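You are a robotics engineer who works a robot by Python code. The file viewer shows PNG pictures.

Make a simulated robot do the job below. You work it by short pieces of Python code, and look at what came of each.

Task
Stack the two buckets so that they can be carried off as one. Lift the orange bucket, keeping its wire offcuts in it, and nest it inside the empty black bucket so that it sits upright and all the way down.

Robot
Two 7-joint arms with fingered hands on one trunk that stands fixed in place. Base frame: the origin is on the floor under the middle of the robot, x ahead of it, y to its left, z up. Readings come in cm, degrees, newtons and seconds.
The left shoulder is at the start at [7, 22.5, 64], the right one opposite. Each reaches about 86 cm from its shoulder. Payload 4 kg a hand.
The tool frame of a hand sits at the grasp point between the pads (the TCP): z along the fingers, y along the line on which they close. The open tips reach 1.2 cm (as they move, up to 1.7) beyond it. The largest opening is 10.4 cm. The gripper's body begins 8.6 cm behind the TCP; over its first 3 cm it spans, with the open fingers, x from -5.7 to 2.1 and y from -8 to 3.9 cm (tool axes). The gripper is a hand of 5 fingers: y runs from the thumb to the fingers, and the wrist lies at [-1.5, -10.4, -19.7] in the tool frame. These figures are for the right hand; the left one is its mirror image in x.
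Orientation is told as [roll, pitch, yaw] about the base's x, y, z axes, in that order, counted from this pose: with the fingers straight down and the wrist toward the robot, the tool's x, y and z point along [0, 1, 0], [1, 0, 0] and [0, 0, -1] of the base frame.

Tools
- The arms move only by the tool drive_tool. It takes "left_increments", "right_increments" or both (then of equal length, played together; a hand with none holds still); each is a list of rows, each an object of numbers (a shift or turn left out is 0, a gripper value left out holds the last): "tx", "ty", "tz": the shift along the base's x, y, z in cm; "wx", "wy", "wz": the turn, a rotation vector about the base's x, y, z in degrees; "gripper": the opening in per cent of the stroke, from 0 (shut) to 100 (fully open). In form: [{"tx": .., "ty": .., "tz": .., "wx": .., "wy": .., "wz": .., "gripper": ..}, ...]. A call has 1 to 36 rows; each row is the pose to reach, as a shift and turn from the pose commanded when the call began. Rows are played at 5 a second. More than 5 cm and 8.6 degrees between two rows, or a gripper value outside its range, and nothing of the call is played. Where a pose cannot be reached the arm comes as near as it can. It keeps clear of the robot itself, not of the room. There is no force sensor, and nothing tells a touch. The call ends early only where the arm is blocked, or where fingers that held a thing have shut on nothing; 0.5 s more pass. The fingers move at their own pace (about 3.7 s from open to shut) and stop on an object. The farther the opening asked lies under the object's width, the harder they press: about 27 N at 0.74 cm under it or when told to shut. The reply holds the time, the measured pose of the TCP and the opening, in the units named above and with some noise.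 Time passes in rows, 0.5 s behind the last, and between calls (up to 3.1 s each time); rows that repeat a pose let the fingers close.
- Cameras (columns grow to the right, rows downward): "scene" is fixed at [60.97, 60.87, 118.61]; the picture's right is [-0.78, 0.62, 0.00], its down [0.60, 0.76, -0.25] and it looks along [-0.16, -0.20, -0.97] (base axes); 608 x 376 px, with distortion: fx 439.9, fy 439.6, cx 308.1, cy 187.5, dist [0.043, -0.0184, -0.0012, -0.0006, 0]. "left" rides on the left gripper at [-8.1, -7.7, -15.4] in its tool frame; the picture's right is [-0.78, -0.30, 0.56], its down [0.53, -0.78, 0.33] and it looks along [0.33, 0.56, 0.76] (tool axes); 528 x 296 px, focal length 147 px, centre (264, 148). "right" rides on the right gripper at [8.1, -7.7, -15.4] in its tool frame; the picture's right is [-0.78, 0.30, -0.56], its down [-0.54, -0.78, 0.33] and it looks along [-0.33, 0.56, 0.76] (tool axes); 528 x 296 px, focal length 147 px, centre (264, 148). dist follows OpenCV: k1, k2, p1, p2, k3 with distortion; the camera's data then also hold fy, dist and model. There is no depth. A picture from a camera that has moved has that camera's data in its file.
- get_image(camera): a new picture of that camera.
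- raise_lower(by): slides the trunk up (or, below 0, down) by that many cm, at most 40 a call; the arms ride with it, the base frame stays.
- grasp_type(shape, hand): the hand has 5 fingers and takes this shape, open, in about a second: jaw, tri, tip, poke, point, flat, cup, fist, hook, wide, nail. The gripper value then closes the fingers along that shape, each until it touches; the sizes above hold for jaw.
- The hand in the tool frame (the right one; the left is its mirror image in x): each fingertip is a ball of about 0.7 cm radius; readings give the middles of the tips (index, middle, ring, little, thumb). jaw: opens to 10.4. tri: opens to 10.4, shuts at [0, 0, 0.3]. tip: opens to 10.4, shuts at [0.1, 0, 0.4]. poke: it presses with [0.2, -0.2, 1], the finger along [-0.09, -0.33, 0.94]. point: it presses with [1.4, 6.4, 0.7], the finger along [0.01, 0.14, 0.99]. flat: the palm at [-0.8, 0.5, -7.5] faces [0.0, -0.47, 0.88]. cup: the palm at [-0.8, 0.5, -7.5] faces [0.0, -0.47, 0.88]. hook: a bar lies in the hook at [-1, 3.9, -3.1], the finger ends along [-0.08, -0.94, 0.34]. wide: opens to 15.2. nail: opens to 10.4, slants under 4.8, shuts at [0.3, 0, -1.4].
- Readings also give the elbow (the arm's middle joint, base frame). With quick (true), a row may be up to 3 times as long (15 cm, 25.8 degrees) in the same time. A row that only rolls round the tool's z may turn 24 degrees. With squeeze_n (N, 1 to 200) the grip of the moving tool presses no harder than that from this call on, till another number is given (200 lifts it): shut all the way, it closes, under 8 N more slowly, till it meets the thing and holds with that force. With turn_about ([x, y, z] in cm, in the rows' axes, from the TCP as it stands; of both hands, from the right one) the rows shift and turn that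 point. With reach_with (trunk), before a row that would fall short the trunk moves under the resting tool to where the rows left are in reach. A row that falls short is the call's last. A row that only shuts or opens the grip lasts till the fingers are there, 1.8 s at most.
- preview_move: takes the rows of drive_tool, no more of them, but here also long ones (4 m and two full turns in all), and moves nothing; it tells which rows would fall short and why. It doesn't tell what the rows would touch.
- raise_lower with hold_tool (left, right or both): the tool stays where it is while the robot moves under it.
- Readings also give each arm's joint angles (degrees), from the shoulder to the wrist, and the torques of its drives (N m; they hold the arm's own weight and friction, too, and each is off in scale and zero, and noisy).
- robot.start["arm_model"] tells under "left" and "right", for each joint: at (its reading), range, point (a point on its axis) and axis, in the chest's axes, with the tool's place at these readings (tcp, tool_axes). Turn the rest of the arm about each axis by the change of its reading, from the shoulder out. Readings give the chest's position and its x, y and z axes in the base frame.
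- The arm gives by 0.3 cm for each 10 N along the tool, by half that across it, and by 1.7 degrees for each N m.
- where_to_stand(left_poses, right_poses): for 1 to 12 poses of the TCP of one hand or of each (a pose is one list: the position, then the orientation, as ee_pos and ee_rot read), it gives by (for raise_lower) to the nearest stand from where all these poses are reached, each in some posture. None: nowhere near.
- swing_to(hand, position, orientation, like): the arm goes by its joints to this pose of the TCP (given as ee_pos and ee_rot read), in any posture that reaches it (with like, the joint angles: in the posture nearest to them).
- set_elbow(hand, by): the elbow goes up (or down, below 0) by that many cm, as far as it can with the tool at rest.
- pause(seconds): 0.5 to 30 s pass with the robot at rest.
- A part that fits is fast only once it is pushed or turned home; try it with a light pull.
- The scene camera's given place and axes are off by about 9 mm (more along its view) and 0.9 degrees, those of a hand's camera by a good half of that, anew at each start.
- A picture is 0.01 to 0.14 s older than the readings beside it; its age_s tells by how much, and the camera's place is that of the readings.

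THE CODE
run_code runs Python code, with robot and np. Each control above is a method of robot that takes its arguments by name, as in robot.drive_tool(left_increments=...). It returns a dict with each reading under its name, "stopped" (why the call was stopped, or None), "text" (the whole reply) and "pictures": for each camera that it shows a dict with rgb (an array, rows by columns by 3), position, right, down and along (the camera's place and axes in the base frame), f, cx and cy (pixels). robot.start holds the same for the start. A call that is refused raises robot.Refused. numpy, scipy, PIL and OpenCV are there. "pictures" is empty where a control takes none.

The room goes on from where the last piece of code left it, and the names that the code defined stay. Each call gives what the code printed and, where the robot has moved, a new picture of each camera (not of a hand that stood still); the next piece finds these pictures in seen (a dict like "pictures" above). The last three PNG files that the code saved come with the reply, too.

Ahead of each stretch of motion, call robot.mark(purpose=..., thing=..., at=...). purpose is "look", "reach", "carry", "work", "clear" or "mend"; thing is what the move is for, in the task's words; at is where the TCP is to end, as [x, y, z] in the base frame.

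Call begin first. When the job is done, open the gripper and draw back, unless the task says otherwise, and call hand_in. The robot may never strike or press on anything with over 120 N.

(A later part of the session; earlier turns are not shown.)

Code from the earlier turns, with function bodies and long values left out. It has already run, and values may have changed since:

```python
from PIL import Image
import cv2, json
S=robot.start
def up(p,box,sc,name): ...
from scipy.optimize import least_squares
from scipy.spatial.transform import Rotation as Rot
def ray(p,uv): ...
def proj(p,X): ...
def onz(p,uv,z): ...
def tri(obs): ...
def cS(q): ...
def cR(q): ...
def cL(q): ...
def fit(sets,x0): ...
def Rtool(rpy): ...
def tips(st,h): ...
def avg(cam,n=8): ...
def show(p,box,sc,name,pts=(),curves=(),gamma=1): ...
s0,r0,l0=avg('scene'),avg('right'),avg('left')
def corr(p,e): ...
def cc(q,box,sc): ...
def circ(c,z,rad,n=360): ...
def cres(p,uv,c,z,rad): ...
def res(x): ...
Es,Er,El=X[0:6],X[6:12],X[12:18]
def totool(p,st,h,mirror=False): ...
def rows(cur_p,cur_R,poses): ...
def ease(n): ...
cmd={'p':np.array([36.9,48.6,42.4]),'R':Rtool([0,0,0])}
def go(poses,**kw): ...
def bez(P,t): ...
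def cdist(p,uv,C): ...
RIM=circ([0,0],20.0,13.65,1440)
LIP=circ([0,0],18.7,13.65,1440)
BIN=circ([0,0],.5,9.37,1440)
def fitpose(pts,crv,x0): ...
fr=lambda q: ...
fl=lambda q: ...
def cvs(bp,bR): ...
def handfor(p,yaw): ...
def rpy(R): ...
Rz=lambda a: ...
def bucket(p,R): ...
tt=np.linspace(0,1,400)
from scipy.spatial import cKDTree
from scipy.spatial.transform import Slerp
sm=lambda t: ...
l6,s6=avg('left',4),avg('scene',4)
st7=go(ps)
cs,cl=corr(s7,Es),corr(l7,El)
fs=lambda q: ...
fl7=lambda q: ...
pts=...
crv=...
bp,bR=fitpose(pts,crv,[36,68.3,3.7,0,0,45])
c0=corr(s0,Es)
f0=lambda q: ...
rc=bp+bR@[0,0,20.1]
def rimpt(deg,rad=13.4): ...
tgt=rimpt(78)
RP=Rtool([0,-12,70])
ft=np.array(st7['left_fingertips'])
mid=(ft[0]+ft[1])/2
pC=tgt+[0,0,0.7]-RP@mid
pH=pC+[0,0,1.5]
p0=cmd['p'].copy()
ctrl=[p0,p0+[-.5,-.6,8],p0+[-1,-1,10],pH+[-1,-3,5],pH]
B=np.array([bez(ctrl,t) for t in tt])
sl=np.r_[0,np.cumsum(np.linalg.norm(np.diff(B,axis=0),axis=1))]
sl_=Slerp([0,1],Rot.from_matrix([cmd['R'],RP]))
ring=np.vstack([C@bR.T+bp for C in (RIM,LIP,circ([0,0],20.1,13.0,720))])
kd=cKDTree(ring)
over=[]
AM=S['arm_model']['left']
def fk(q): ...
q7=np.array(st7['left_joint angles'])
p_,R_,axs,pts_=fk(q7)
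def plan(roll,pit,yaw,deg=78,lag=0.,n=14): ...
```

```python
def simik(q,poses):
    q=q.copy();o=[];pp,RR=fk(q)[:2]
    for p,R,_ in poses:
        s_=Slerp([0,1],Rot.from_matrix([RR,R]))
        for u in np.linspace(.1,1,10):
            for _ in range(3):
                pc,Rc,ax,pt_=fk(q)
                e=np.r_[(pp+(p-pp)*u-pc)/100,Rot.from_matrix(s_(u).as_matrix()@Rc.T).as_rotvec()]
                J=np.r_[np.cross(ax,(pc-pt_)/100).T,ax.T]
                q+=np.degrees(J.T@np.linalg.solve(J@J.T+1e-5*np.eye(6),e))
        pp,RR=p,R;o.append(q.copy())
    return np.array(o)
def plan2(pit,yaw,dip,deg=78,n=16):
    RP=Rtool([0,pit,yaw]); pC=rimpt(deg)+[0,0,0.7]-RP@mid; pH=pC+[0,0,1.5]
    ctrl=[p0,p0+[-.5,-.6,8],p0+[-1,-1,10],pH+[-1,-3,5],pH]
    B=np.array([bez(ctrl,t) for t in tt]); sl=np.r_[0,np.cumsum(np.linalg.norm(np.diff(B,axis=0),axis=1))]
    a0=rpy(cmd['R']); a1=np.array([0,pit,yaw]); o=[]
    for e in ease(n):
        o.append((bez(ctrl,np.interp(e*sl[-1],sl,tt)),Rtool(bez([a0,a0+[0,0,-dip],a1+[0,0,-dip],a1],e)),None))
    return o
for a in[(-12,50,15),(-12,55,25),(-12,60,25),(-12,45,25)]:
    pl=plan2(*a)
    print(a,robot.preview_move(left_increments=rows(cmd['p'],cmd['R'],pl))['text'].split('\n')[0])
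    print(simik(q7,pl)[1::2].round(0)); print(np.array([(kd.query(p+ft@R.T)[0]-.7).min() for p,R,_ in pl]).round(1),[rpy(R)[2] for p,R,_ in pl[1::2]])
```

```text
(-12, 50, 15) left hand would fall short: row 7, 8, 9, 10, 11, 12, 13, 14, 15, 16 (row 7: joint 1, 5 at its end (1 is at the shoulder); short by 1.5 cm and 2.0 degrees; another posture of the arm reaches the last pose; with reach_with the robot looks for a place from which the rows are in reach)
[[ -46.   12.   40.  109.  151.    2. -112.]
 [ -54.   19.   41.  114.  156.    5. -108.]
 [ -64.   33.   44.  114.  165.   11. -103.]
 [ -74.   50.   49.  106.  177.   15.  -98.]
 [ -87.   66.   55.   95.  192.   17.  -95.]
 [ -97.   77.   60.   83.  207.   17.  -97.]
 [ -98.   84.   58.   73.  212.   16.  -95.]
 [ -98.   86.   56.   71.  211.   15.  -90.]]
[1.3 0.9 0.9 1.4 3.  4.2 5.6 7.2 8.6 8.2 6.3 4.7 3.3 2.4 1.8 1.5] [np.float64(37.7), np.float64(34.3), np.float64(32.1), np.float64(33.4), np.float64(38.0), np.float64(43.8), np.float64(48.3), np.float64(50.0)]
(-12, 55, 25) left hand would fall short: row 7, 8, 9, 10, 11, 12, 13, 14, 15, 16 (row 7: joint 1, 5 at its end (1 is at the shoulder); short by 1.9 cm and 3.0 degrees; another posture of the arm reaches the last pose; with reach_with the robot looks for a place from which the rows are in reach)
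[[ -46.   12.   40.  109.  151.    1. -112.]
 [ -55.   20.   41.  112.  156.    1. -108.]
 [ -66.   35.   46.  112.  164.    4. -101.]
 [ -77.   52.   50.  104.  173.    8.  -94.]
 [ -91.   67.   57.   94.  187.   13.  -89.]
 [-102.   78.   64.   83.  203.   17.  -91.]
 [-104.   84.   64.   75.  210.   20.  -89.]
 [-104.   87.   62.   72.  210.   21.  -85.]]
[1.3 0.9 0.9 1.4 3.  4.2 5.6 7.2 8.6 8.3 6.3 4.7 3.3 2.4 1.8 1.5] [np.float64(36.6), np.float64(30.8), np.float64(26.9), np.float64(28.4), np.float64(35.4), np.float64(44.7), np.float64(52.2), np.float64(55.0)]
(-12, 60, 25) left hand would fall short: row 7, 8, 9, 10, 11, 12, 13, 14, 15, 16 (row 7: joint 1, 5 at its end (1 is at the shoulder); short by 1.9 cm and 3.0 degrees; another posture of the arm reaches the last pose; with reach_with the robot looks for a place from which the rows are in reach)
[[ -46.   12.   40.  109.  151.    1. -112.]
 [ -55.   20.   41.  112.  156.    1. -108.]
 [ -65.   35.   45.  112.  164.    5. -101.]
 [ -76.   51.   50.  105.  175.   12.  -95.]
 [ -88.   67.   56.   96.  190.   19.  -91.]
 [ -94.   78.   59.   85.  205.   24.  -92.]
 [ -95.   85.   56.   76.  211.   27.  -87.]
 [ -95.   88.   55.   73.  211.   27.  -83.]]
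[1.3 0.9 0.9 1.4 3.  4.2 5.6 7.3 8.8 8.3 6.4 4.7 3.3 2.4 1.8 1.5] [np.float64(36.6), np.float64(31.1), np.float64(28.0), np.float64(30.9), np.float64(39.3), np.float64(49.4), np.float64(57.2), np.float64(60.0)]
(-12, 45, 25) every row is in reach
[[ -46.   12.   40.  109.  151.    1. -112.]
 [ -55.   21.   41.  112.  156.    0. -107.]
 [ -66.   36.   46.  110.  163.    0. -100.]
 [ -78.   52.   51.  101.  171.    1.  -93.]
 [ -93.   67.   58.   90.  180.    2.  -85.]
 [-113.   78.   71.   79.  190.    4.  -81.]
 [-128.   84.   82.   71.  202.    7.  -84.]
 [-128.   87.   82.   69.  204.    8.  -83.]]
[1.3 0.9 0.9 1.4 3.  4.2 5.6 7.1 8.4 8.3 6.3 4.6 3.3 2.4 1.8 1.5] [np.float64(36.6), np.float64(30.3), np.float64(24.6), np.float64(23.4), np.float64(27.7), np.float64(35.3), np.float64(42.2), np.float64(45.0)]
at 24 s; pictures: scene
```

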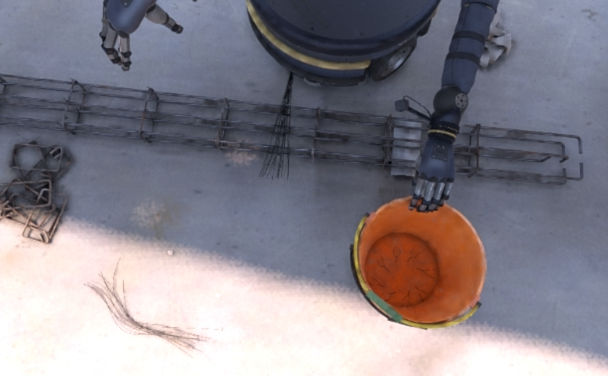

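```python
from scipy.interpolate import PchipInterpolator
def plan3(pit,yaw,dy,dp,deg=78,n=18):
    RP=Rtool([0,pit,yaw]); pC=rimpt(deg)+[0,0,0.7]-RP@mid; pH=pC+[0,0,1.5]
    ctrl=[p0,p0+[-.5,-.6,8],p0+[-1,-1,10],pH+[-1,-3,5],pH]
    B=np.array([bez(ctrl,t) for t in tt]); sl=np.r_[0,np.cumsum(np.linalg.norm(np.diff(B,axis=0),axis=1))]
    a0=rpy(cmd['R']); a1=np.array([0,pit,yaw]); I=PchipInterpolator([0,.18,1],[a0,a0+[0,dp,dy],a1])
    return [(bez(ctrl,np.interp(e*sl[-1],sl,tt)),Rtool(I(e)),None) for e in ease(n)]
for a in[(-12,50,-15,0),(-12,50,-20,0),(-12,45,-20,5)]:
    pl=plan3(*a)
    print(a,robot.preview_move(left_increments=rows(cmd['p'],cmd['R'],pl))['text'].split('\n')[0])
    print(simik(q7,pl)[1::2].round(0))
def ik(p,R,ql):
    f=lambda q:np.r_[fk(q)[0]-p,np.degrees(Rot.from_matrix(fk(q)[1]@R.T).as_rotvec()),(q-ql)*.002]
    return least_squares(f,ql).x
RP=Rtool([0,-12,70]); pC=rimpt(78)+[0,0,0.7]-RP@mid
upl=[(p0+np.array([-.4,-.5,7])*t,cmd['R'],None) for t in ease(5)]
qa=simik(q7,upl)[-1]; qb=ik(pC+[0,0,6],RP,np.array([-35,50,50,75,90,-30,-10.]))
print(qa.round(0),qb.round(0))
for u in np.linspace(0,1,9):
    p,R,_,pt_=fk(qa+(qb-qa)*u); print(p.round(1),rpy(R),pt_[3].round(0))
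print(robot.preview_move(left_increments=rows(cmd['p'],cmd['R'],upl))['text'].split('\n')[0])
```

```text
(-12, 50, -15, 0) every row is in reach
[[ -46.   12.   40.  108.  151.   -0. -112.]
 [ -53.   19.   42.  108.  154.   -7. -108.]
 [ -58.   26.   45.  109.  157.   -7. -104.]
 [ -61.   36.   47.  104.  161.   -5.  -99.]
 [ -64.   48.   46.   96.  165.   -0.  -94.]
 [ -70.   61.   45.   88.  173.    6.  -88.]
 [ -81.   75.   47.   80.  186.   12.  -83.]
 [ -93.   83.   53.   73.  203.   14.  -87.]
 [ -96.   86.   54.   71.  211.   16.  -91.]]
(-12, 50, -20, 0) every row is in reach
[[ -46.   13.   40.  107.  151.   -1. -112.]
 [ -54.   21.   42.  106.  155.  -12. -108.]
 [ -59.   28.   46.  106.  157.  -14. -103.]
 [ -61.   37.   47.  100.  160.  -12.  -98.]
 [ -64.   49.   47.   93.  163.   -7.  -93.]
 [ -70.   62.   45.   86.  169.    1.  -85.]
 [ -83.   75.   48.   79.  181.    9.  -79.]
 [ -99.   84.   57.   73.  201.   13.  -84.]
 [-101.   86.   59.   71.  210.   15.  -89.]]
(-12, 45, -20, 5) every row is in reach
[[ -47.   14.   40.  108.  152.   -0. -111.]
 [ -58.   25.   41.  107.  157.   -8. -106.]
 [ -68.   35.   46.  109.  161.   -7.  -99.]
 [ -74.   47.   50.  103.  165.   -5.  -93.]
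 [ -80.   58.   52.   93.  170.   -4.  -87.]
 [ -88.   69.   54.   84.  175.   -1.  -81.]
 [-100.   78.   60.   76.  182.    3.  -75.]
 [-120.   85.   74.   70.  197.    6.  -79.]
 [-124.   87.   78.   69.  205.    8.  -85.]]
[ -53.   15.   42.  120.  156.   12. -110.] [-12.  55.  32.  78.  17. -61.  49.]
[27.4 57.5 29.9] [ -3.8 -40.1  39.3] [-17.  33.  44.]
[32.7 56.9 31.4] [ -9.6 -45.6  34.6] [-15.  35.  42.]
[37.  55.5 31.5] [-13.3 -45.8  27.8] [-12.  38.  41.]
[40.  54.7 30.1] [-15.2 -40.6  21.7] [-9. 40. 41.]
[41.8 55.7 28. ] [-15.7 -31.4  19.4] [-6. 42. 41.]
[42.4 58.8 26.1] [-14.3 -20.5  22.8] [-3. 45. 41.]
[41.9 64.2 25.5] [-10.3 -11.2  32.7] [-0. 47. 42.]
[40.4 71.3 27. ] [-4.4 -7.6 49.1] [ 3. 48. 44.]
[37.7 78.9 31.1] [ -0. -12.  70.] [ 5. 50. 46.]
every row is in reach
at 24 s; pictures: scene
```

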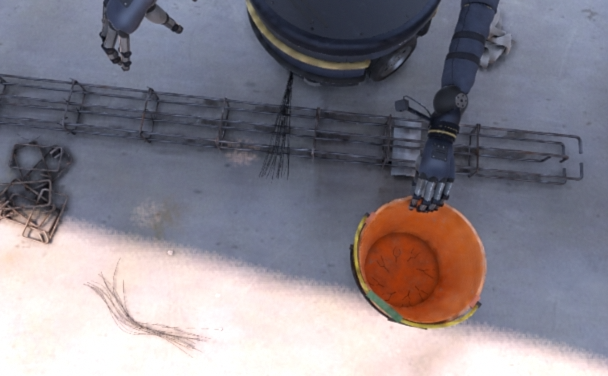

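```python
for a in[(-12,50,-10,0),(-12,50,-15,0),(-12,60,-15,0),(-12,70,-15,0),(-12,60,-20,0)]:
    pl=plan3(*a); pe,Re,_=pl[-1]
    ext=[(pe+[0,0,-4.5],Re,None),(pe+[0,0,6],Re,None),(np.array([32,56,44.]),Rtool([0,0,40]),None)]
    print(a,robot.preview_move(left_increments=rows(cmd['p'],cmd['R'],pl+ext))['text'].split('\n')[0])
    print(np.array([(kd.query(p+ft@R.T)[0]-.7).min() for p,R,_ in pl]).round(1), np.array([np.degrees(Rot.from_matrix(b[1]@a_[1].T).magnitude()) for a_,b in zip(pl,pl[1:])]).round(1))
```

```text
(-12, 50, -10, 0) every row is in reach
[1.3 1.  0.9 0.9 2.  3.2 4.3 5.7 7.1 8.4 9.  7.3 5.6 4.3 3.1 2.3 1.8 1.5] [1.7 2.8 3.2 1.8 0.2 0.9 1.6 2.4 3.2 3.9 4.5 4.8 4.7 4.2 3.4 2.2 0.8]
(-12, 50, -15, 0) every row is in reach
[1.3 0.9 0.8 0.9 1.9 3.2 4.3 5.7 7.1 8.3 8.8 7.3 5.7 4.3 3.1 2.3 1.8 1.5] [2.5 4.1 4.8 2.7 0.2 0.9 1.6 2.5 3.4 4.2 4.9 5.3 5.3 4.8 3.8 2.5 0.9]
(-12, 60, -15, 0) every row is in reach
[1.3 0.9 0.8 0.9 1.9 3.2 4.4 5.7 7.2 8.5 9.2 7.4 5.7 4.3 3.1 2.3 1.7 1.5] [2.5 4.1 4.8 2.7 0.2 0.9 1.7 2.6 3.7 4.8 5.8 6.4 6.5 6.  4.9 3.2 1.1]
(-12, 70, -15, 0) every row is in reach
[1.3 0.9 0.8 0.9 1.9 3.2 4.4 5.8 7.4 8.8 9.3 7.4 5.8 4.4 3.1 2.3 1.7 1.5] [2.6 4.2 4.8 2.7 0.2 0.9 1.8 2.9 4.2 5.5 6.8 7.6 7.8 7.3 6.  3.9 1.4]
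(-12, 60, -20, 0) every row is in reach
[1.3 0.9 0.8 0.8 1.9 3.2 4.4 5.8 7.2 8.5 9.1 7.4 5.7 4.3 3.1 2.3 1.7 1.5] [3.3 5.5 6.4 3.6 0.2 0.9 1.7 2.8 3.9 5.2 6.3 7.  7.2 6.6 5.4 3.5 1.2]
at 24 s; pictures: scene
```

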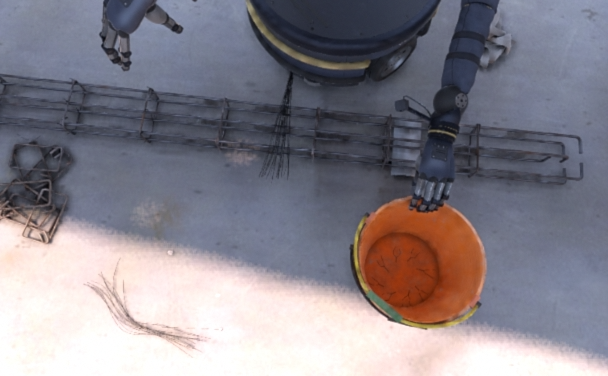

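```python
pl=plan3(-12,60,-12,0); pe,Re,_=pl[-1]
ext=[(pe+[0,0,-4.5],Re,None),(pe+[0,0,6],Re,None),(np.array([32,56,44.]),Rtool([0,0,40]),None)]
pv=robot.preview_move(left_increments=rows(cmd['p'],cmd['R'],pl+ext))['text']; assert 'every row is in reach' in pv,pv
robot.mark(purpose='reach',thing='orange bucket',at=pe.round(1).tolist())
st8=go(pl)
l8,s8=avg('left',6),avg('scene',6)
cs,cl=corr(s8,Es),corr(l8,El)
T8=tips(st8,'left'); print(T8.round(2), np.linalg.norm(T8[:,:2]-rc[:2],axis=1).round(2))
show(cl,(190,80,480,296),4,'c.png',pts=list(T8)+[tgt],curves=cvs(bp,bR),gamma=.7)
show(cs,(330,180,510,350),6,'a.png',pts=list(T8)+[tgt],curves=cvs(bp,bR),gamma=.7)
```

```text
stopped None
t: 29.4
left_ee_pos: [37.31, 79.09, 26.72]
left_ee_rot: [-0.2, -12.0, 60.2]
left_grip_width: 4.18
left_shape: jaw
left_fingertips: [[-0.64, 2.67, 0.34], [1.19, 2.77, 0.4], [2.65, 2.86, 0.04], [4.15, 3.02, -1.09], [0.02, -2.94, 0.34]]
left_joint angles: [-2.8, 41.3, 43.0, 73.0, 16.4, -53.4, 20.1]
left_joint torques: [5.67, 19.3, 3.83, 8.0, -0.23, 0.93, -0.04]
left_elbow: [7.4, 45.16, 39.9]
left joints allow a turn about the tool's z of: [80.0, -100.0]
trunk travel left (down, up): [-13.4, 80.6]
chest position: [0.03, -0.0, 63.97]
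chest axes: [[1.0, 0.0, -0.0001], [0.0, 1.0, -0.0002], [0.0001, 0.0002, 1.0]]
[[39.2  81.1  26.94]
 [37.67 82.1  26.9 ]
 [36.41 82.84 27.27]
 [35.06 83.52 28.4 ]
 [35.9  76.67 25.78]] [13.11 13.76 14.36 15.02  8.16]
at 29 s; pictures: scene, left, c.png, a.png
```

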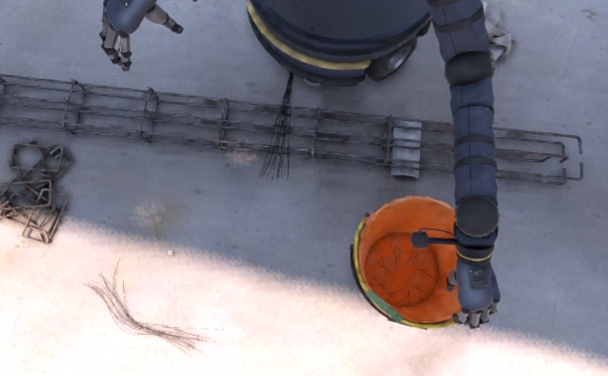

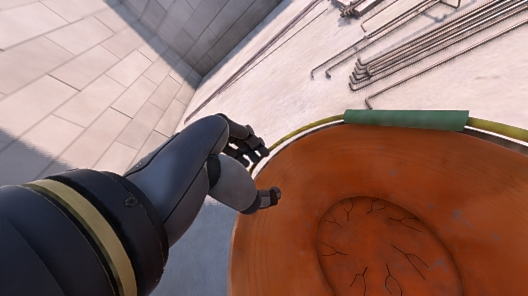

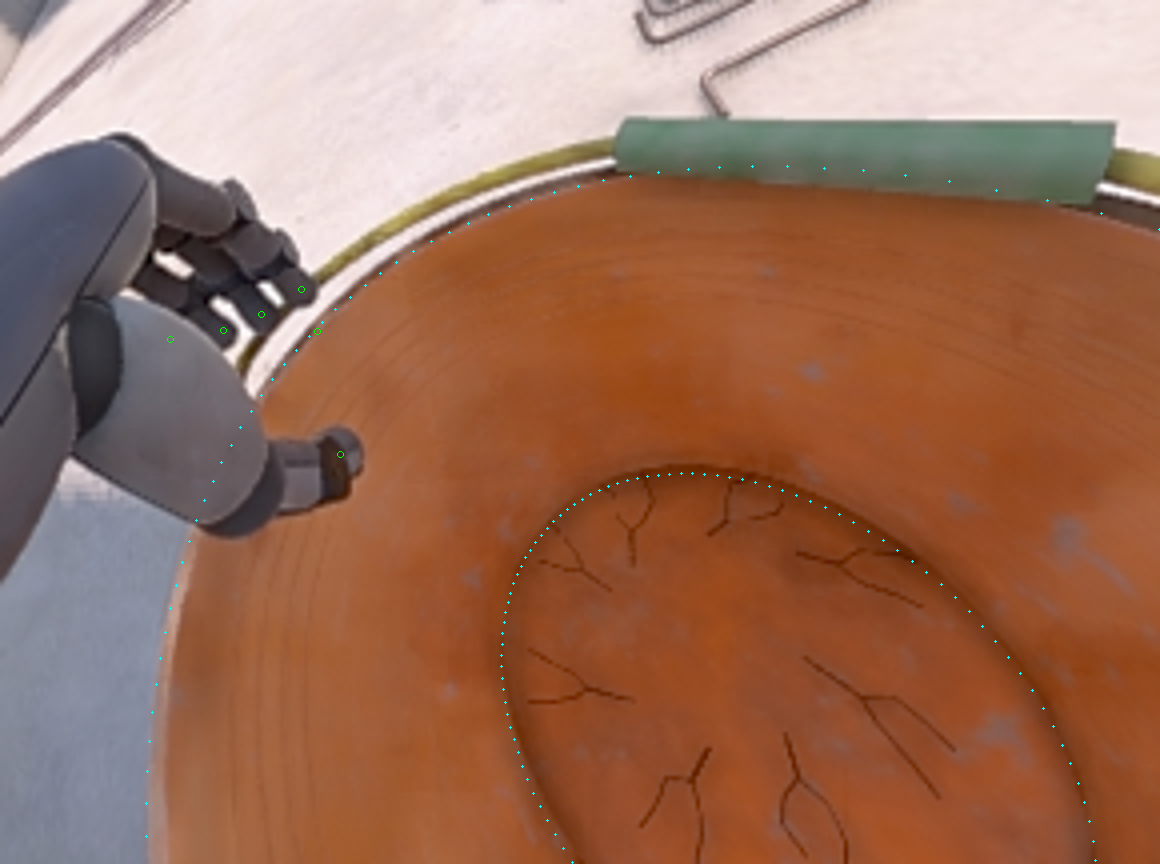

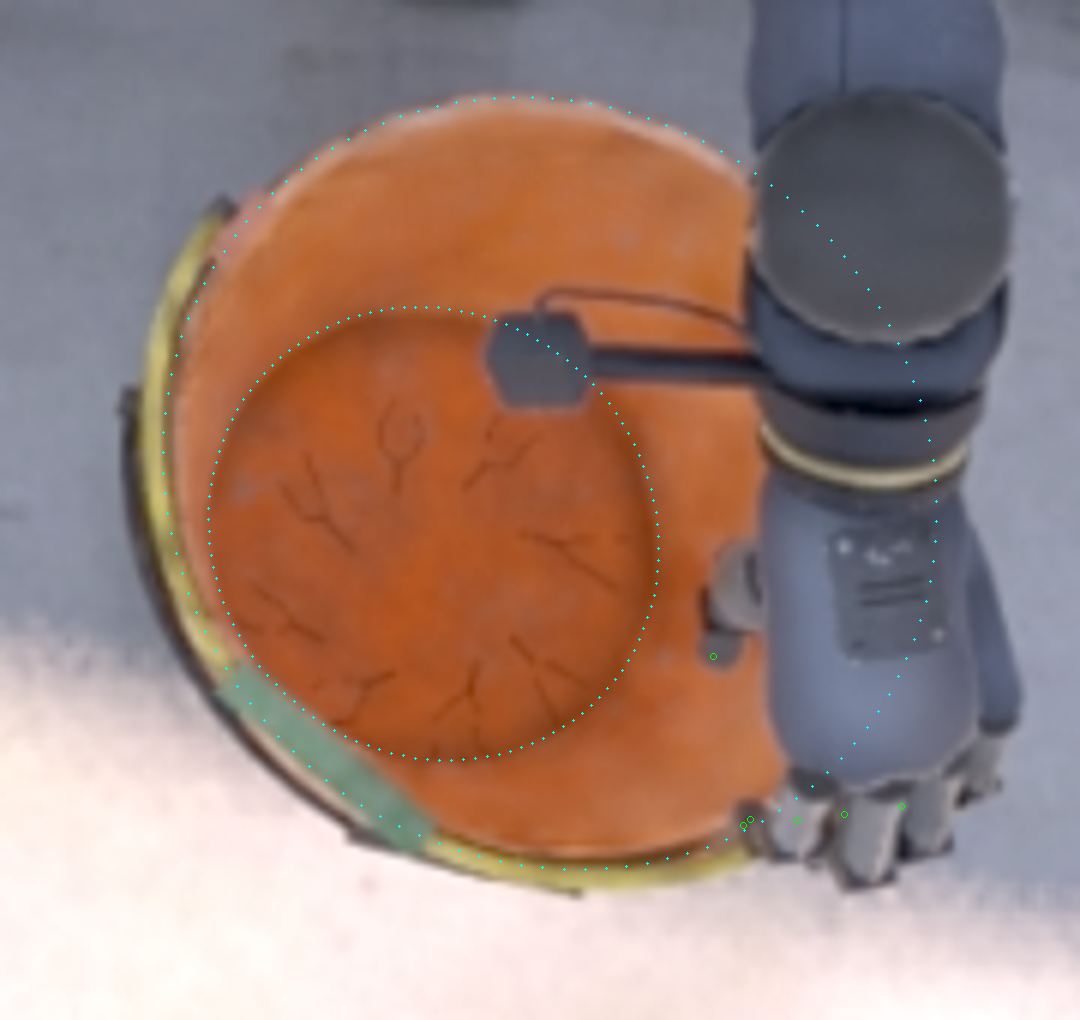

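```python
p0=cmd['p'].copy(); u=np.array([np.cos(np.radians(80)),np.sin(np.radians(80)),0])
ps=[(p0-u*.3*a+[0,0,-dz],cmd['R'],None) for a,dz in[(.4,.4),(.9,1.0),(1,1.4),(1,1.7),(1,2.0),(1,2.2)]]
robot.mark(purpose='work',thing='orange bucket',at=ps[-1][0].round(1).tolist())
st9=go(ps); print(cmd['p'])
l9,s9=avg('left',6),avg('scene',6)
cs,cl=corr(s9,Es),corr(l9,El)
T9=tips(st9,'left'); print(T9.round(2))
show(cl,(190,80,480,296),4,'c.png',pts=list(T9),curves=cvs(bp,bR),gamma=.7)
show(cs,(330,180,510,350),6,'a.png',curves=cvs(bp,bR),gamma=.7)
```

```text
stopped None
t: 30.9
left_ee_pos: [37.26, 78.86, 24.92]
left_ee_rot: [0.1, -12.2, 60.1]
left_grip_width: 4.2
left_shape: jaw
left_fingertips: [[-0.64, 2.67, 0.34], [1.19, 2.77, 0.4], [2.82, 2.73, -0.01], [4.15, 3.02, -1.09], [0.02, -2.94, 0.34]]
left_joint angles: [-2.6, 39.9, 42.3, 71.4, 15.1, -50.5, 20.4]
left_joint torques: [4.22, 16.35, 3.56, 5.54, -0.28, 0.46, -0.04]
left_elbow: [7.29, 44.71, 39.56]
left joints allow a turn about the tool's z of: [80.0, -100.0]
trunk travel left (down, up): [-13.4, 80.6]
chest position: [0.01, -0.04, 63.98]
chest axes: [[1.0, -0.0001, 0.0002], [0.0001, 1.0, 0.0006], [-0.0002, -0.0006, 1.0]]
[37.15822968 78.81195948 24.43829753]
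[[39.15 80.87 25.15]
 [37.62 81.87 25.12]
 [36.14 82.58 25.51]
 [35.02 83.29 26.63]
 [35.85 76.44 23.97]]
at 31 s; pictures: scene, left, c.png, a.png
```

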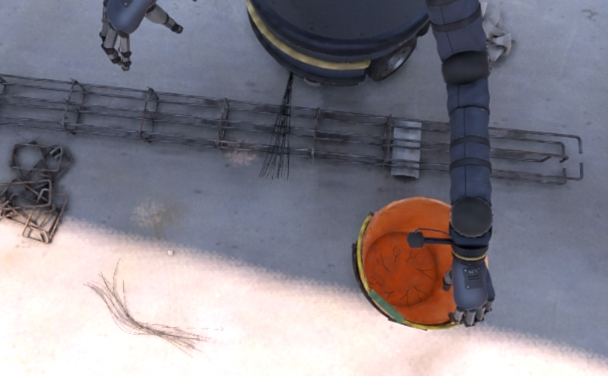

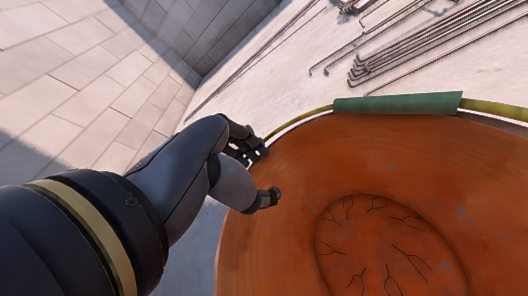

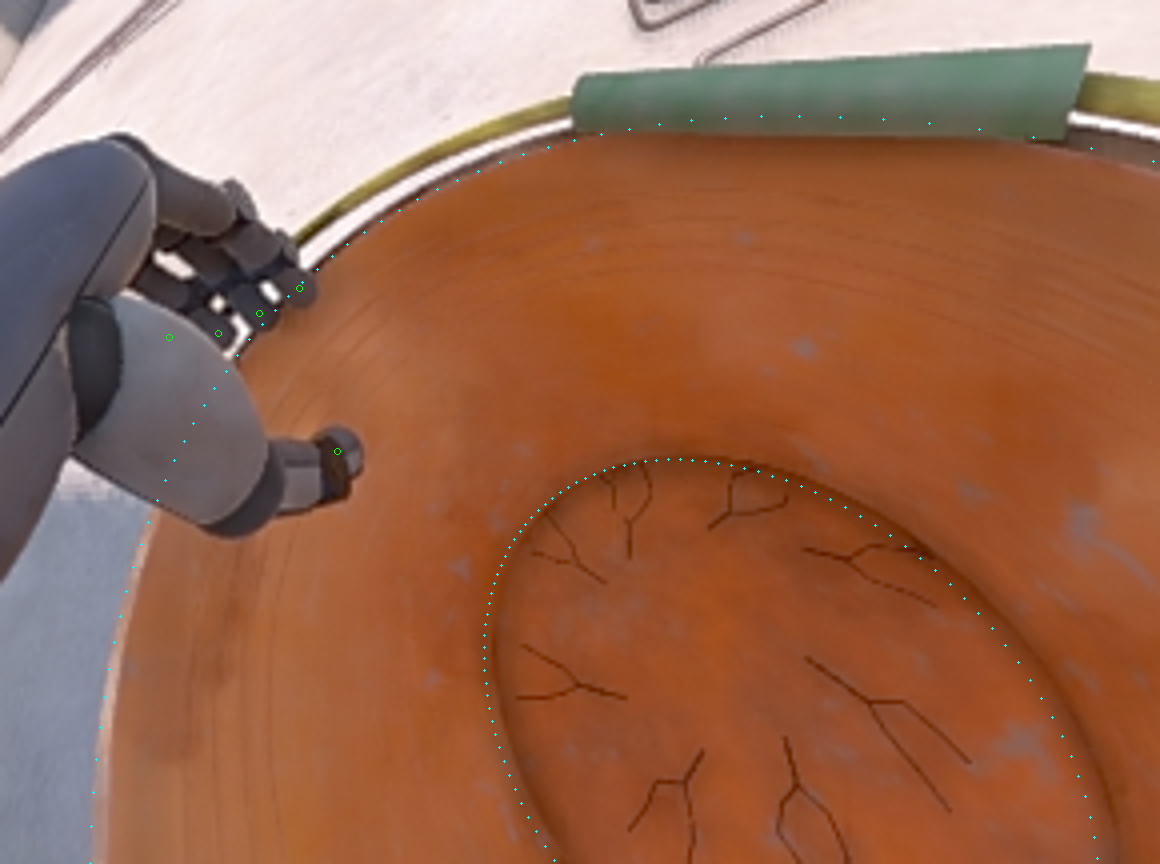

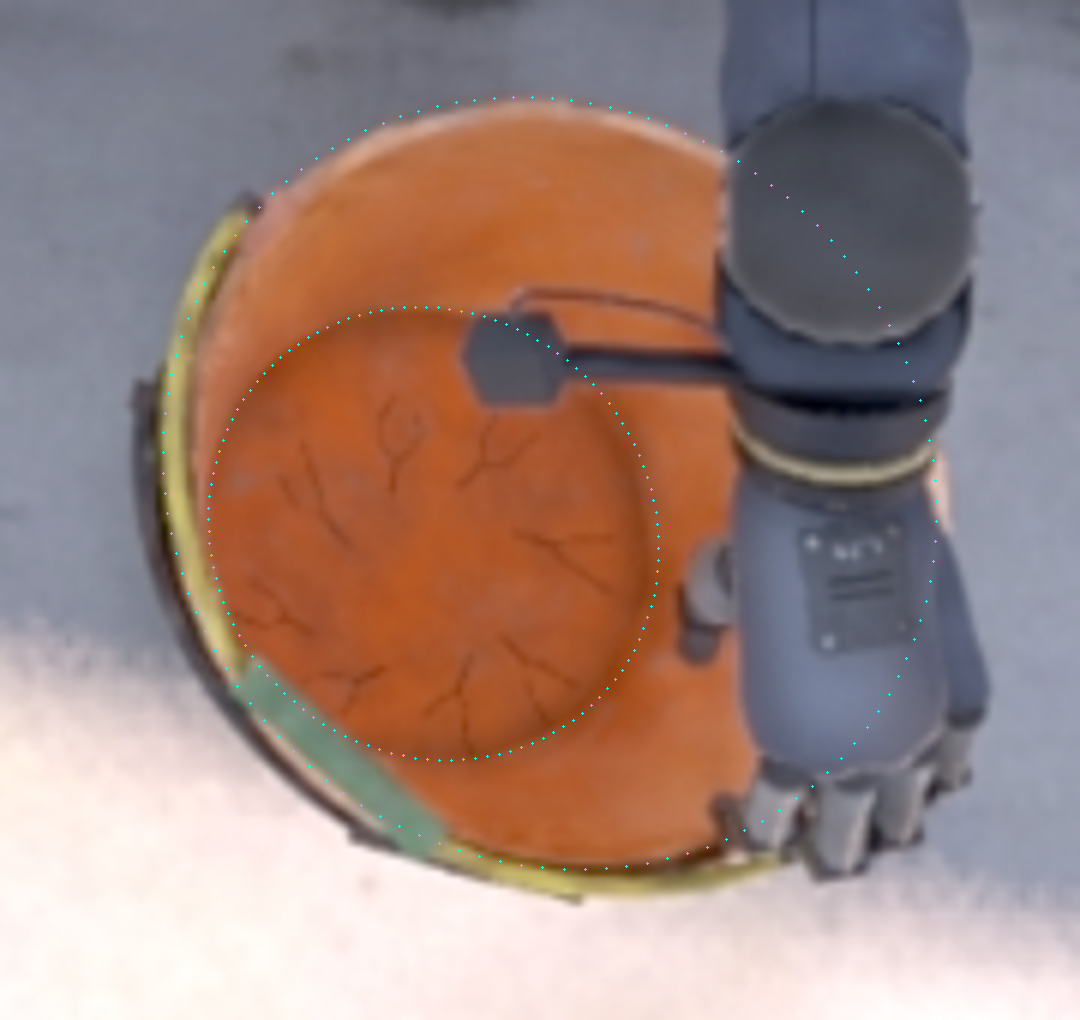

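```python
f4=lambda q:cc(q,(190,80),4)
c8s,c8l=corr(s8,Es),corr(l8,El)
pts=[(c8s,1,fs((222,209))),(c8s,3,fs((428,840))),(c8s,4,fs((230,675))),(c8l,3,f4((622,146))),(c8l,4,f4((1104,163)))]
crv=[(c8s,fs([(480,95),(390,117),(310,157),(600,101),(730,158)]),RIM),
     (c8s,fs([(420,314),(310,345),(235,425),(208,530),(430,764),(540,735),(620,660),(655,550)]),BIN),
     (c8l,f4([(690,467),(590,492),(525,560),(502,660),(525,780),(830,502),(950,582),(1050,715),(1090,830)]),BIN),
     (c8l,f4([(148,810),(155,700),(175,590)]),RIM)]
b8=fitpose(pts,crv,[36,68.3,3.7,0,0,45])
pts=[(cs,1,fs((247,205))),(cs,3,fs((441,843))),(cs,4,fs((246,672))),(cl,3,f4((579,104))),(cl,4,f4((1077,92)))]
crv=[(cs,fs([(540,99),(400,122),(320,163),(620,106),(720,148)]),RIM),
     (cs,fs([(420,311),(305,343),(232,422),(430,758),(535,730),(612,655),(647,545)]),BIN),
     (cl,f4([(680,458),(585,482),(518,548),(494,650),(520,770),(830,492),(955,570),(1060,700),(1108,820)]),BIN),
     (cl,f4([(95,820),(103,700),(128,590)]),RIM)]
b9=fitpose(pts,crv,[36,68.3,3.7,0,0,45])
def crop(p,box,sc,g=.6):
    return cv2.resize((255*(p['rgb'][box[1]:box[3],box[0]:box[2]]/255.)**g).astype(np.uint8),None,fx=sc,fy=sc,interpolation=cv2.INTER_CUBIC)
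Image.fromarray(np.hstack([crop(q,(342,200,442,338),7) for q in(s8,s9)])).save('a.png')
# force estimate from the change in joint torque
q=np.array(st9['left_joint angles']); pc,_,ax,pt_=fk(q); J=np.cross(ax,(T9[1]-pt_)/100)
dt=np.array(st9['left_joint torques'])-st8['left_joint torques']; print('F',np.linalg.lstsq(J,-dt,rcond=None)[0].round(1),(-dt/J[:,2]).round(1))
```

```text
bottom [35.99 69.18  4.24] rpy [ 0.6 -2.5 47.1] tilt 2.6 rim c [35.56 68.38 24.22] rms 0.57
bottom [36.04 68.87  4.3 ] rpy [-1.6 -1.6 45.3] tilt 2.3 rim c [35.23 68.87 24.29] rms 0.41
F [-0.6 -2.7  6.1] [ 4.7  5.   1.2  5.9 -1.2  2.9 -0. ]
at 31 s; pictures: a.png
```

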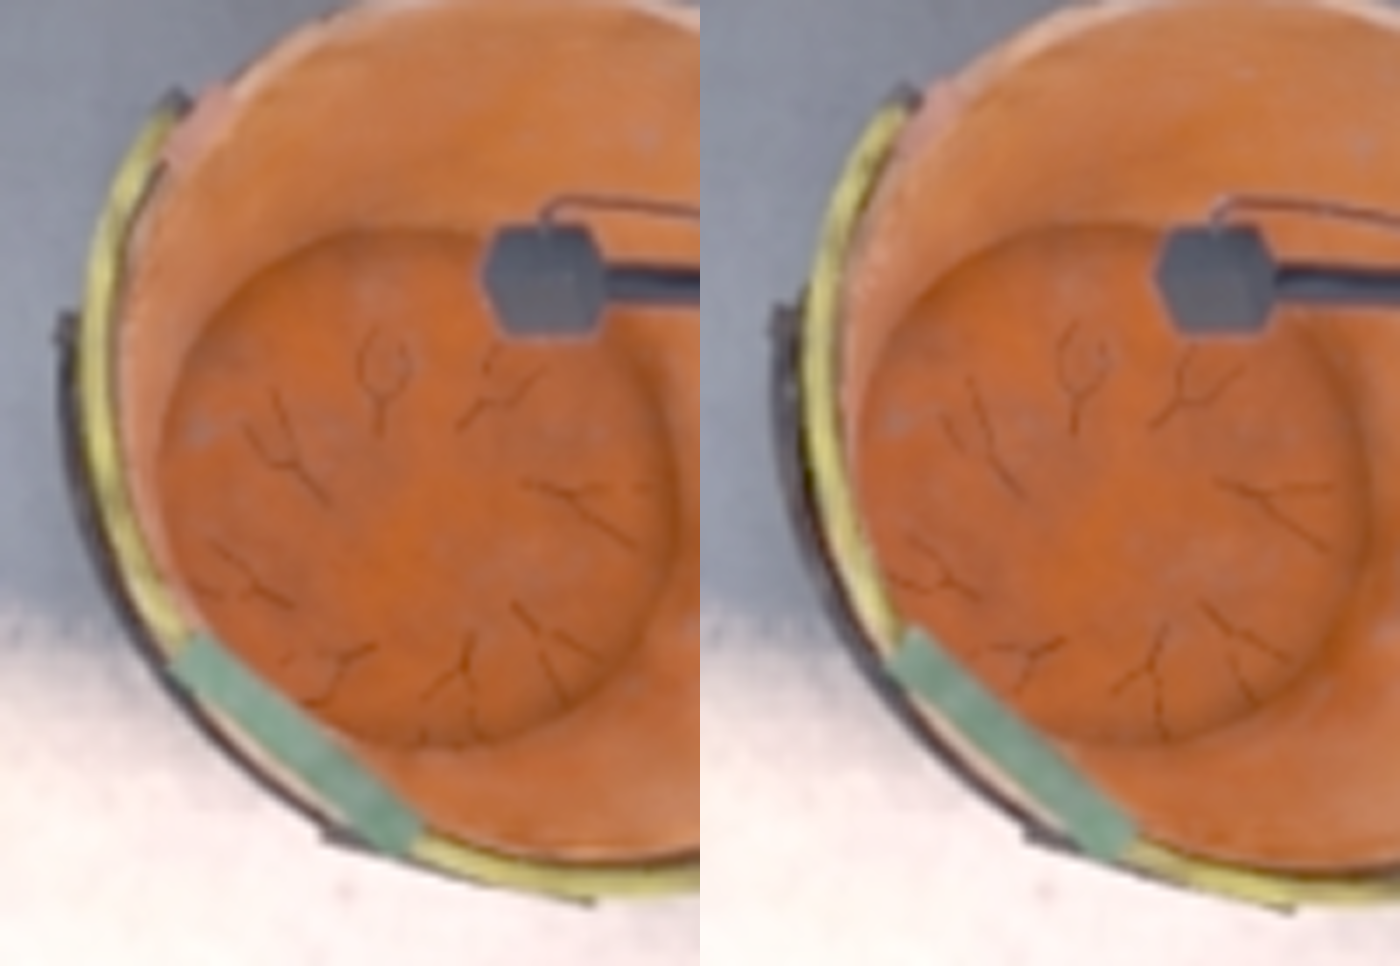

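```python
p1=cmd['p'].copy()
ps=[(p1+(pe-p1)*t,cmd['R'],None) for t in (.12,.3,.55,.85,1)]
robot.mark(purpose='clear',thing='orange bucket',at=pe.round(1).tolist())
st10=go(ps)
l10,s10=avg('left',6),avg('scene',6)
cs,cl=corr(s10,Es),corr(l10,El)
show(cl,(190,80,480,296),4,'c.png',curves=cvs(bp,bR),gamma=.7)
show(cs,(330,180,510,350),6,'a.png',curves=cvs(bp,bR),gamma=.7)
```

```text
stopped None
t: 32.8
left_ee_pos: [37.15, 79.26, 26.69]
left_ee_rot: [-0.2, -11.9, 60.1]
left_grip_width: 4.23
left_shape: jaw
left_fingertips: [[-0.64, 2.67, 0.34], [1.19, 2.77, 0.4], [2.87, 2.83, -0.03], [4.15, 3.02, -1.09], [0.02, -2.94, 0.34]]
left_joint angles: [-2.7, 41.3, 43.0, 72.8, 16.4, -53.2, 19.9]
left_joint torques: [5.58, 18.26, 4.1, 8.8, -0.32, 0.97, -0.05]
left_elbow: [7.3, 45.38, 39.71]
left joints allow a turn about the tool's z of: [80.0, -100.0]
trunk travel left (down, up): [-13.4, 80.6]
chest position: [0.03, 0.01, 63.97]
chest axes: [[1.0, 0.0, -0.0002], [0.0, 1.0, -0.0003], [0.0002, 0.0003, 1.0]]
at 33 s; pictures: scene, left, c.png, a.png
```

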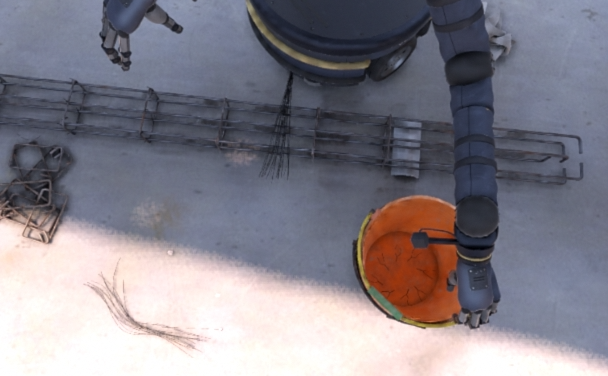

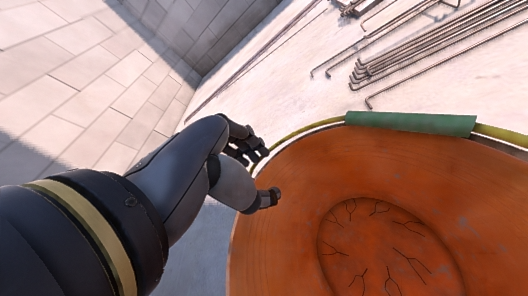

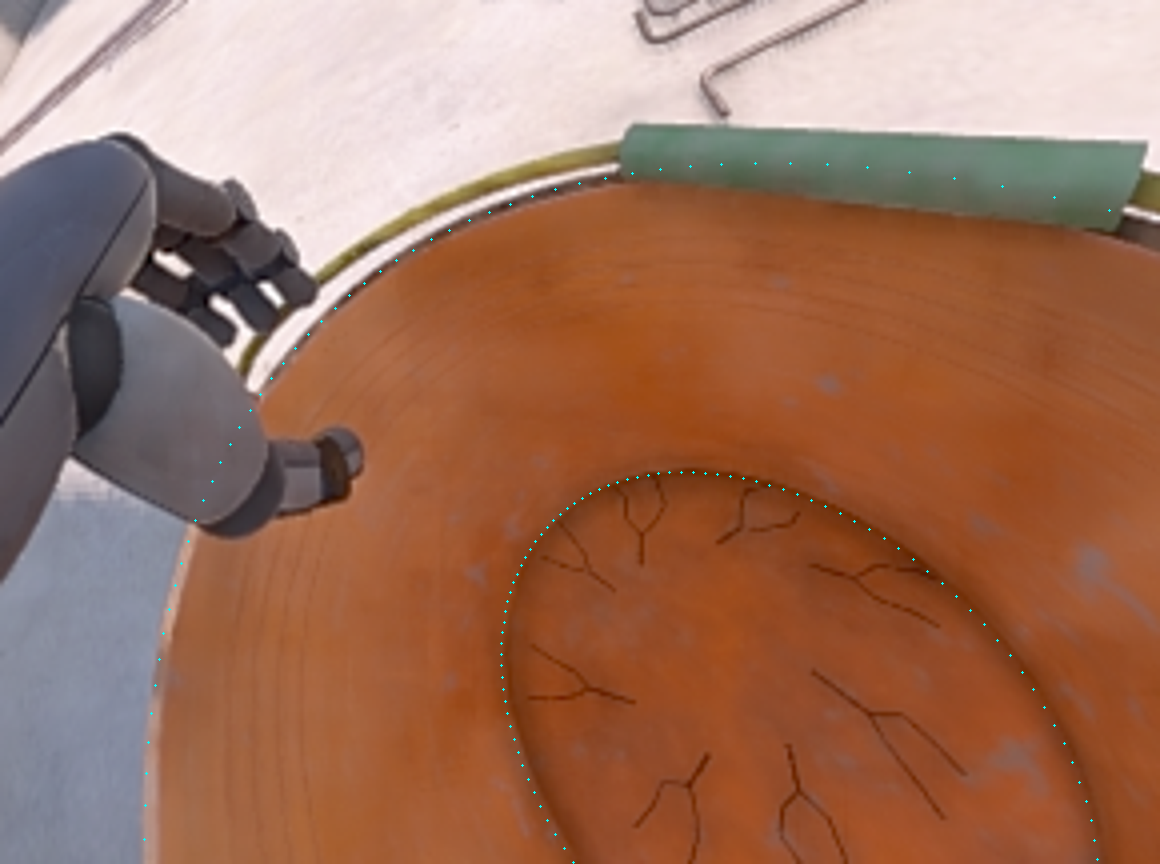

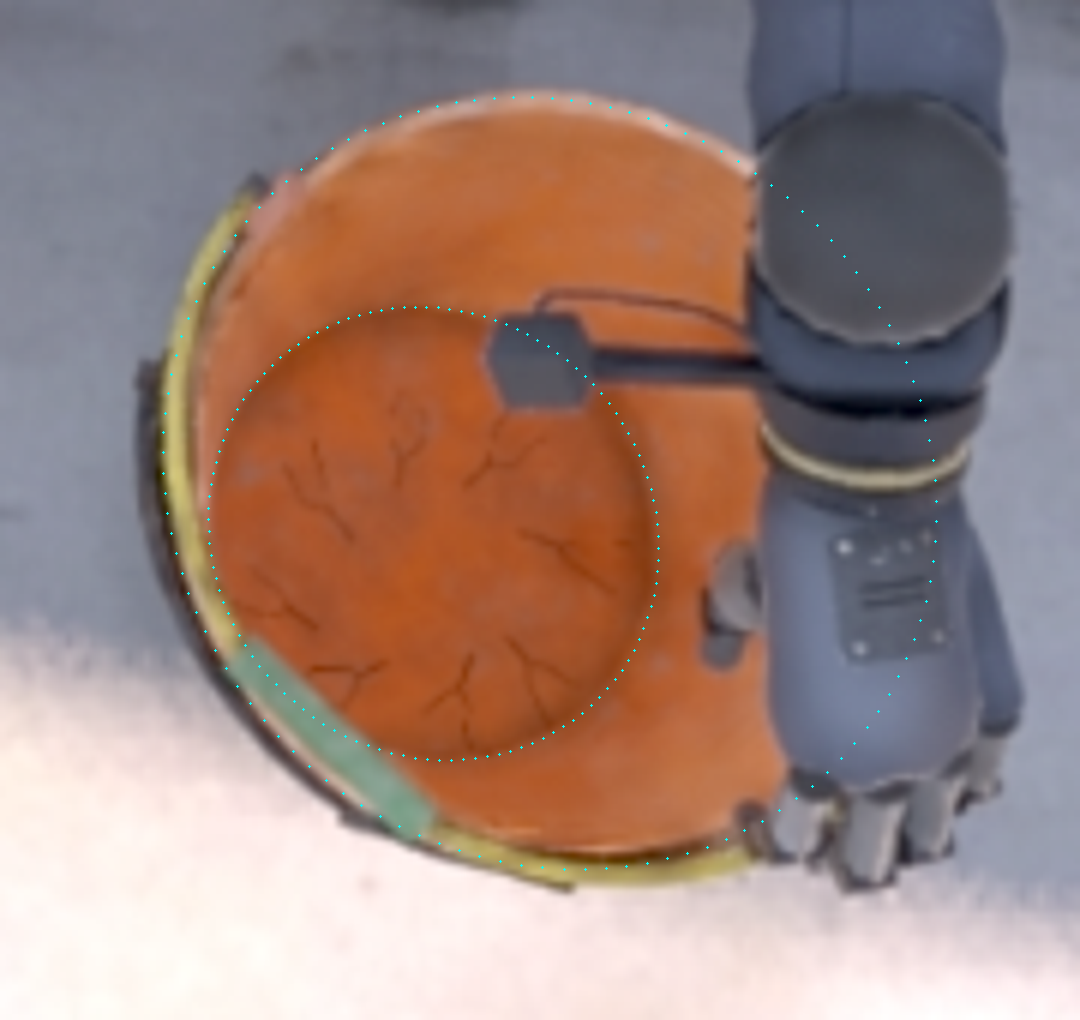

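```python
pts=[(cs,1,fs((254,187))),(cs,3,fs((427,829))),(cs,4,fs((241,651))),(cl,3,f4((627,151))),(cl,4,f4((1131,186)))]
crv=[(cs,fs([(540,91),(420,108),(335,149),(640,105),(740,153)]),RIM),
     (cs,fs([(420,308),(305,341),(234,420),(430,754),(535,727),(613,652),(650,545)]),BIN),
     (cl,f4([(690,469),(592,494),(528,562),(507,660),(530,780),(830,503),(955,585),(1055,715),(1100,830)]),BIN),
     (cl,f4([(142,810),(150,700),(172,590)]),RIM)]
b10=fitpose(pts,crv,[36,68.3,3.7,0,0,45])
def blackpose(c,pv,g):
    A=np.vstack([onz(c0,f0((150,710)),20.3),onz(c0,f0([(382,1140),(617,1184)]),21)])[:,:2]-[36.04,68.34]
    Bq=np.vstack([onz(c,fs(pv),20.3),onz(c,fs(g),21)])[:,:2]
    o=least_squares(lambda x:(A@Rz(x[2])[:2,:2].T+x[:2]-Bq).ravel(),[36,68,0]); print('black rim centre, turn',o.x.round(2),o.fun.std().round(2))
blackpose(cs,(128,400),[(350,838),(580,896)]); blackpose(cs,(144,393),[(352,838),(580,904)]); blackpose(cs,(148,372),[(340,822),(571,893)])
Image.fromarray(np.hstack([crop(q,(342,190,442,338),5) for q in(s0,s8,s10)])).save('a.png')
```

```text
bottom [35.84 68.97  4.26] rpy [-1.2 -2.3 44. ] tilt 2.6 rim c [34.96 68.73 24.24] rms 0.59
black rim centre, turn [35.96 68.71 -2.19] 0.08
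black rim centre, turn [35.73 69.19 -4.18] 0.09
black rim centre, turn [35.47 68.94 -5.84] 0.07
at 33 s; pictures: a.png
```

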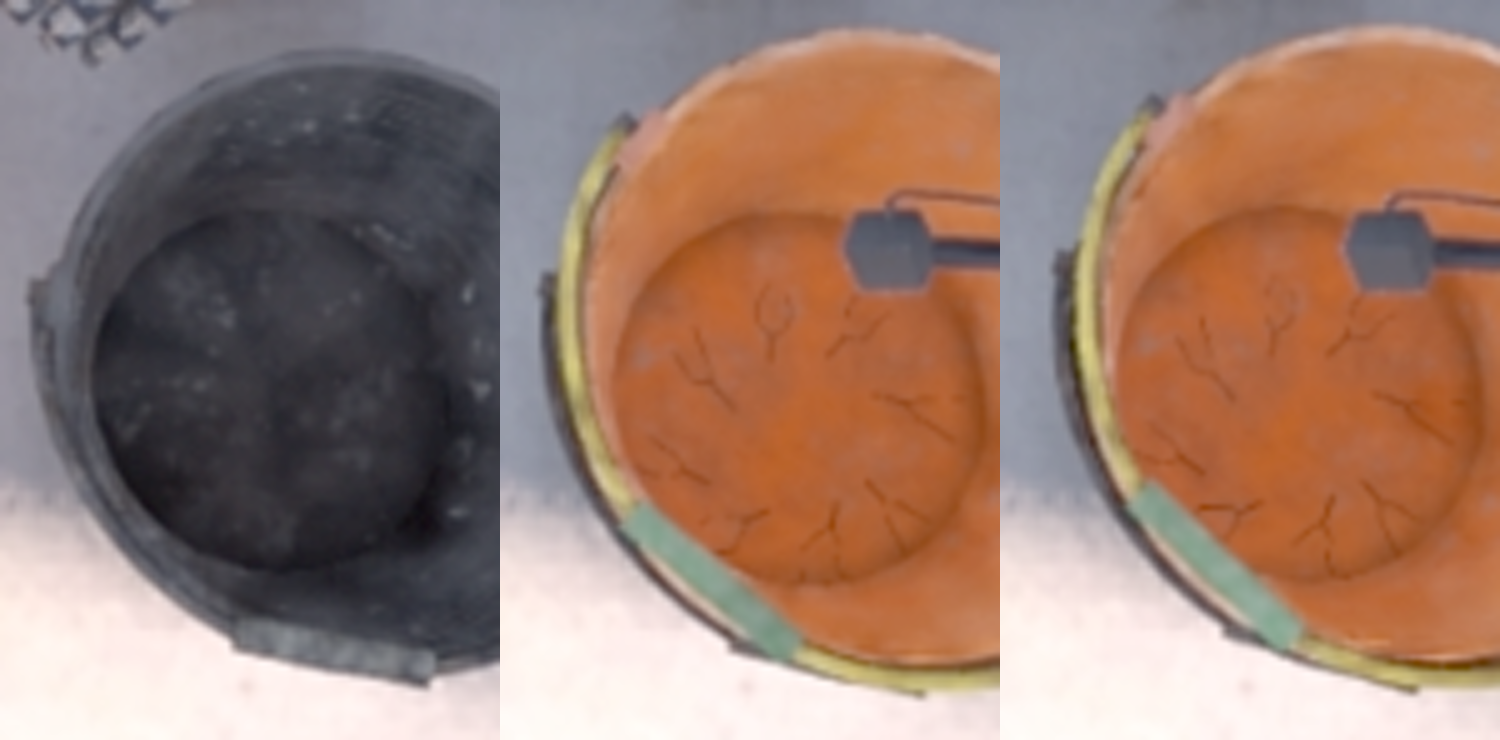

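```python
p0=cmd['p'].copy(); pZ=np.array([27,55,39.]); RZ=Rtool([0,-12,45]); sl_=Slerp([0,1],Rot.from_matrix([cmd['R'],RZ]))
ps=[(bez([p0,p0+[-1,-2,11],pZ],t),sl_(t).as_matrix(),40+60*(i+1)/12) for i,t in enumerate(ease(12))]
pv=robot.preview_move(left_increments=rows(cmd['p'],cmd['R'],ps))['text']; assert 'every row is in reach' in pv,pv
robot.mark(purpose='clear',thing='orange bucket',at=pZ.tolist())
st11=go(ps)
l11,s11=avg('left',6),avg('scene',6)
cs,cl=corr(s11,Es),corr(l11,El)
show(cl,(200,70,420,296),5,'c.png',gamma=.6)
show(cs,(330,180,510,350),6,'a.png',curves=cvs(*b10),gamma=.7)
```

```text
stopped None
t: 35.7
left_ee_pos: [27.04, 54.96, 39.16]
left_ee_rot: [0.2, -11.9, 45.1]
left_grip_width: 9.83
left_shape: jaw
left_fingertips: [[-0.71, 5.81, 0.28], [1.08, 5.88, 0.41], [2.77, 5.83, 0.1], [4.33, 5.63, -1.98], [0.01, -5.97, 0.07]]
left_joint angles: [-28.6, 21.5, 61.1, 139.3, 30.0, -85.2, 19.2]
left_joint torques: [-1.49, 9.26, 3.56, 5.29, -0.22, 0.77, -0.14]
left_elbow: [-6.41, 36.24, 37.09]
left joints allow a turn about the tool's z of: [210.0, -260.0]
trunk travel left (down, up): [-13.4, 80.6]
chest position: [0.03, -0.0, 63.95]
chest axes: [[1.0, 0.0, -0.0001], [0.0, 1.0, -0.0002], [0.0001, 0.0002, 1.0]]
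at 36 s; pictures: scene, left, c.png, a.png
```

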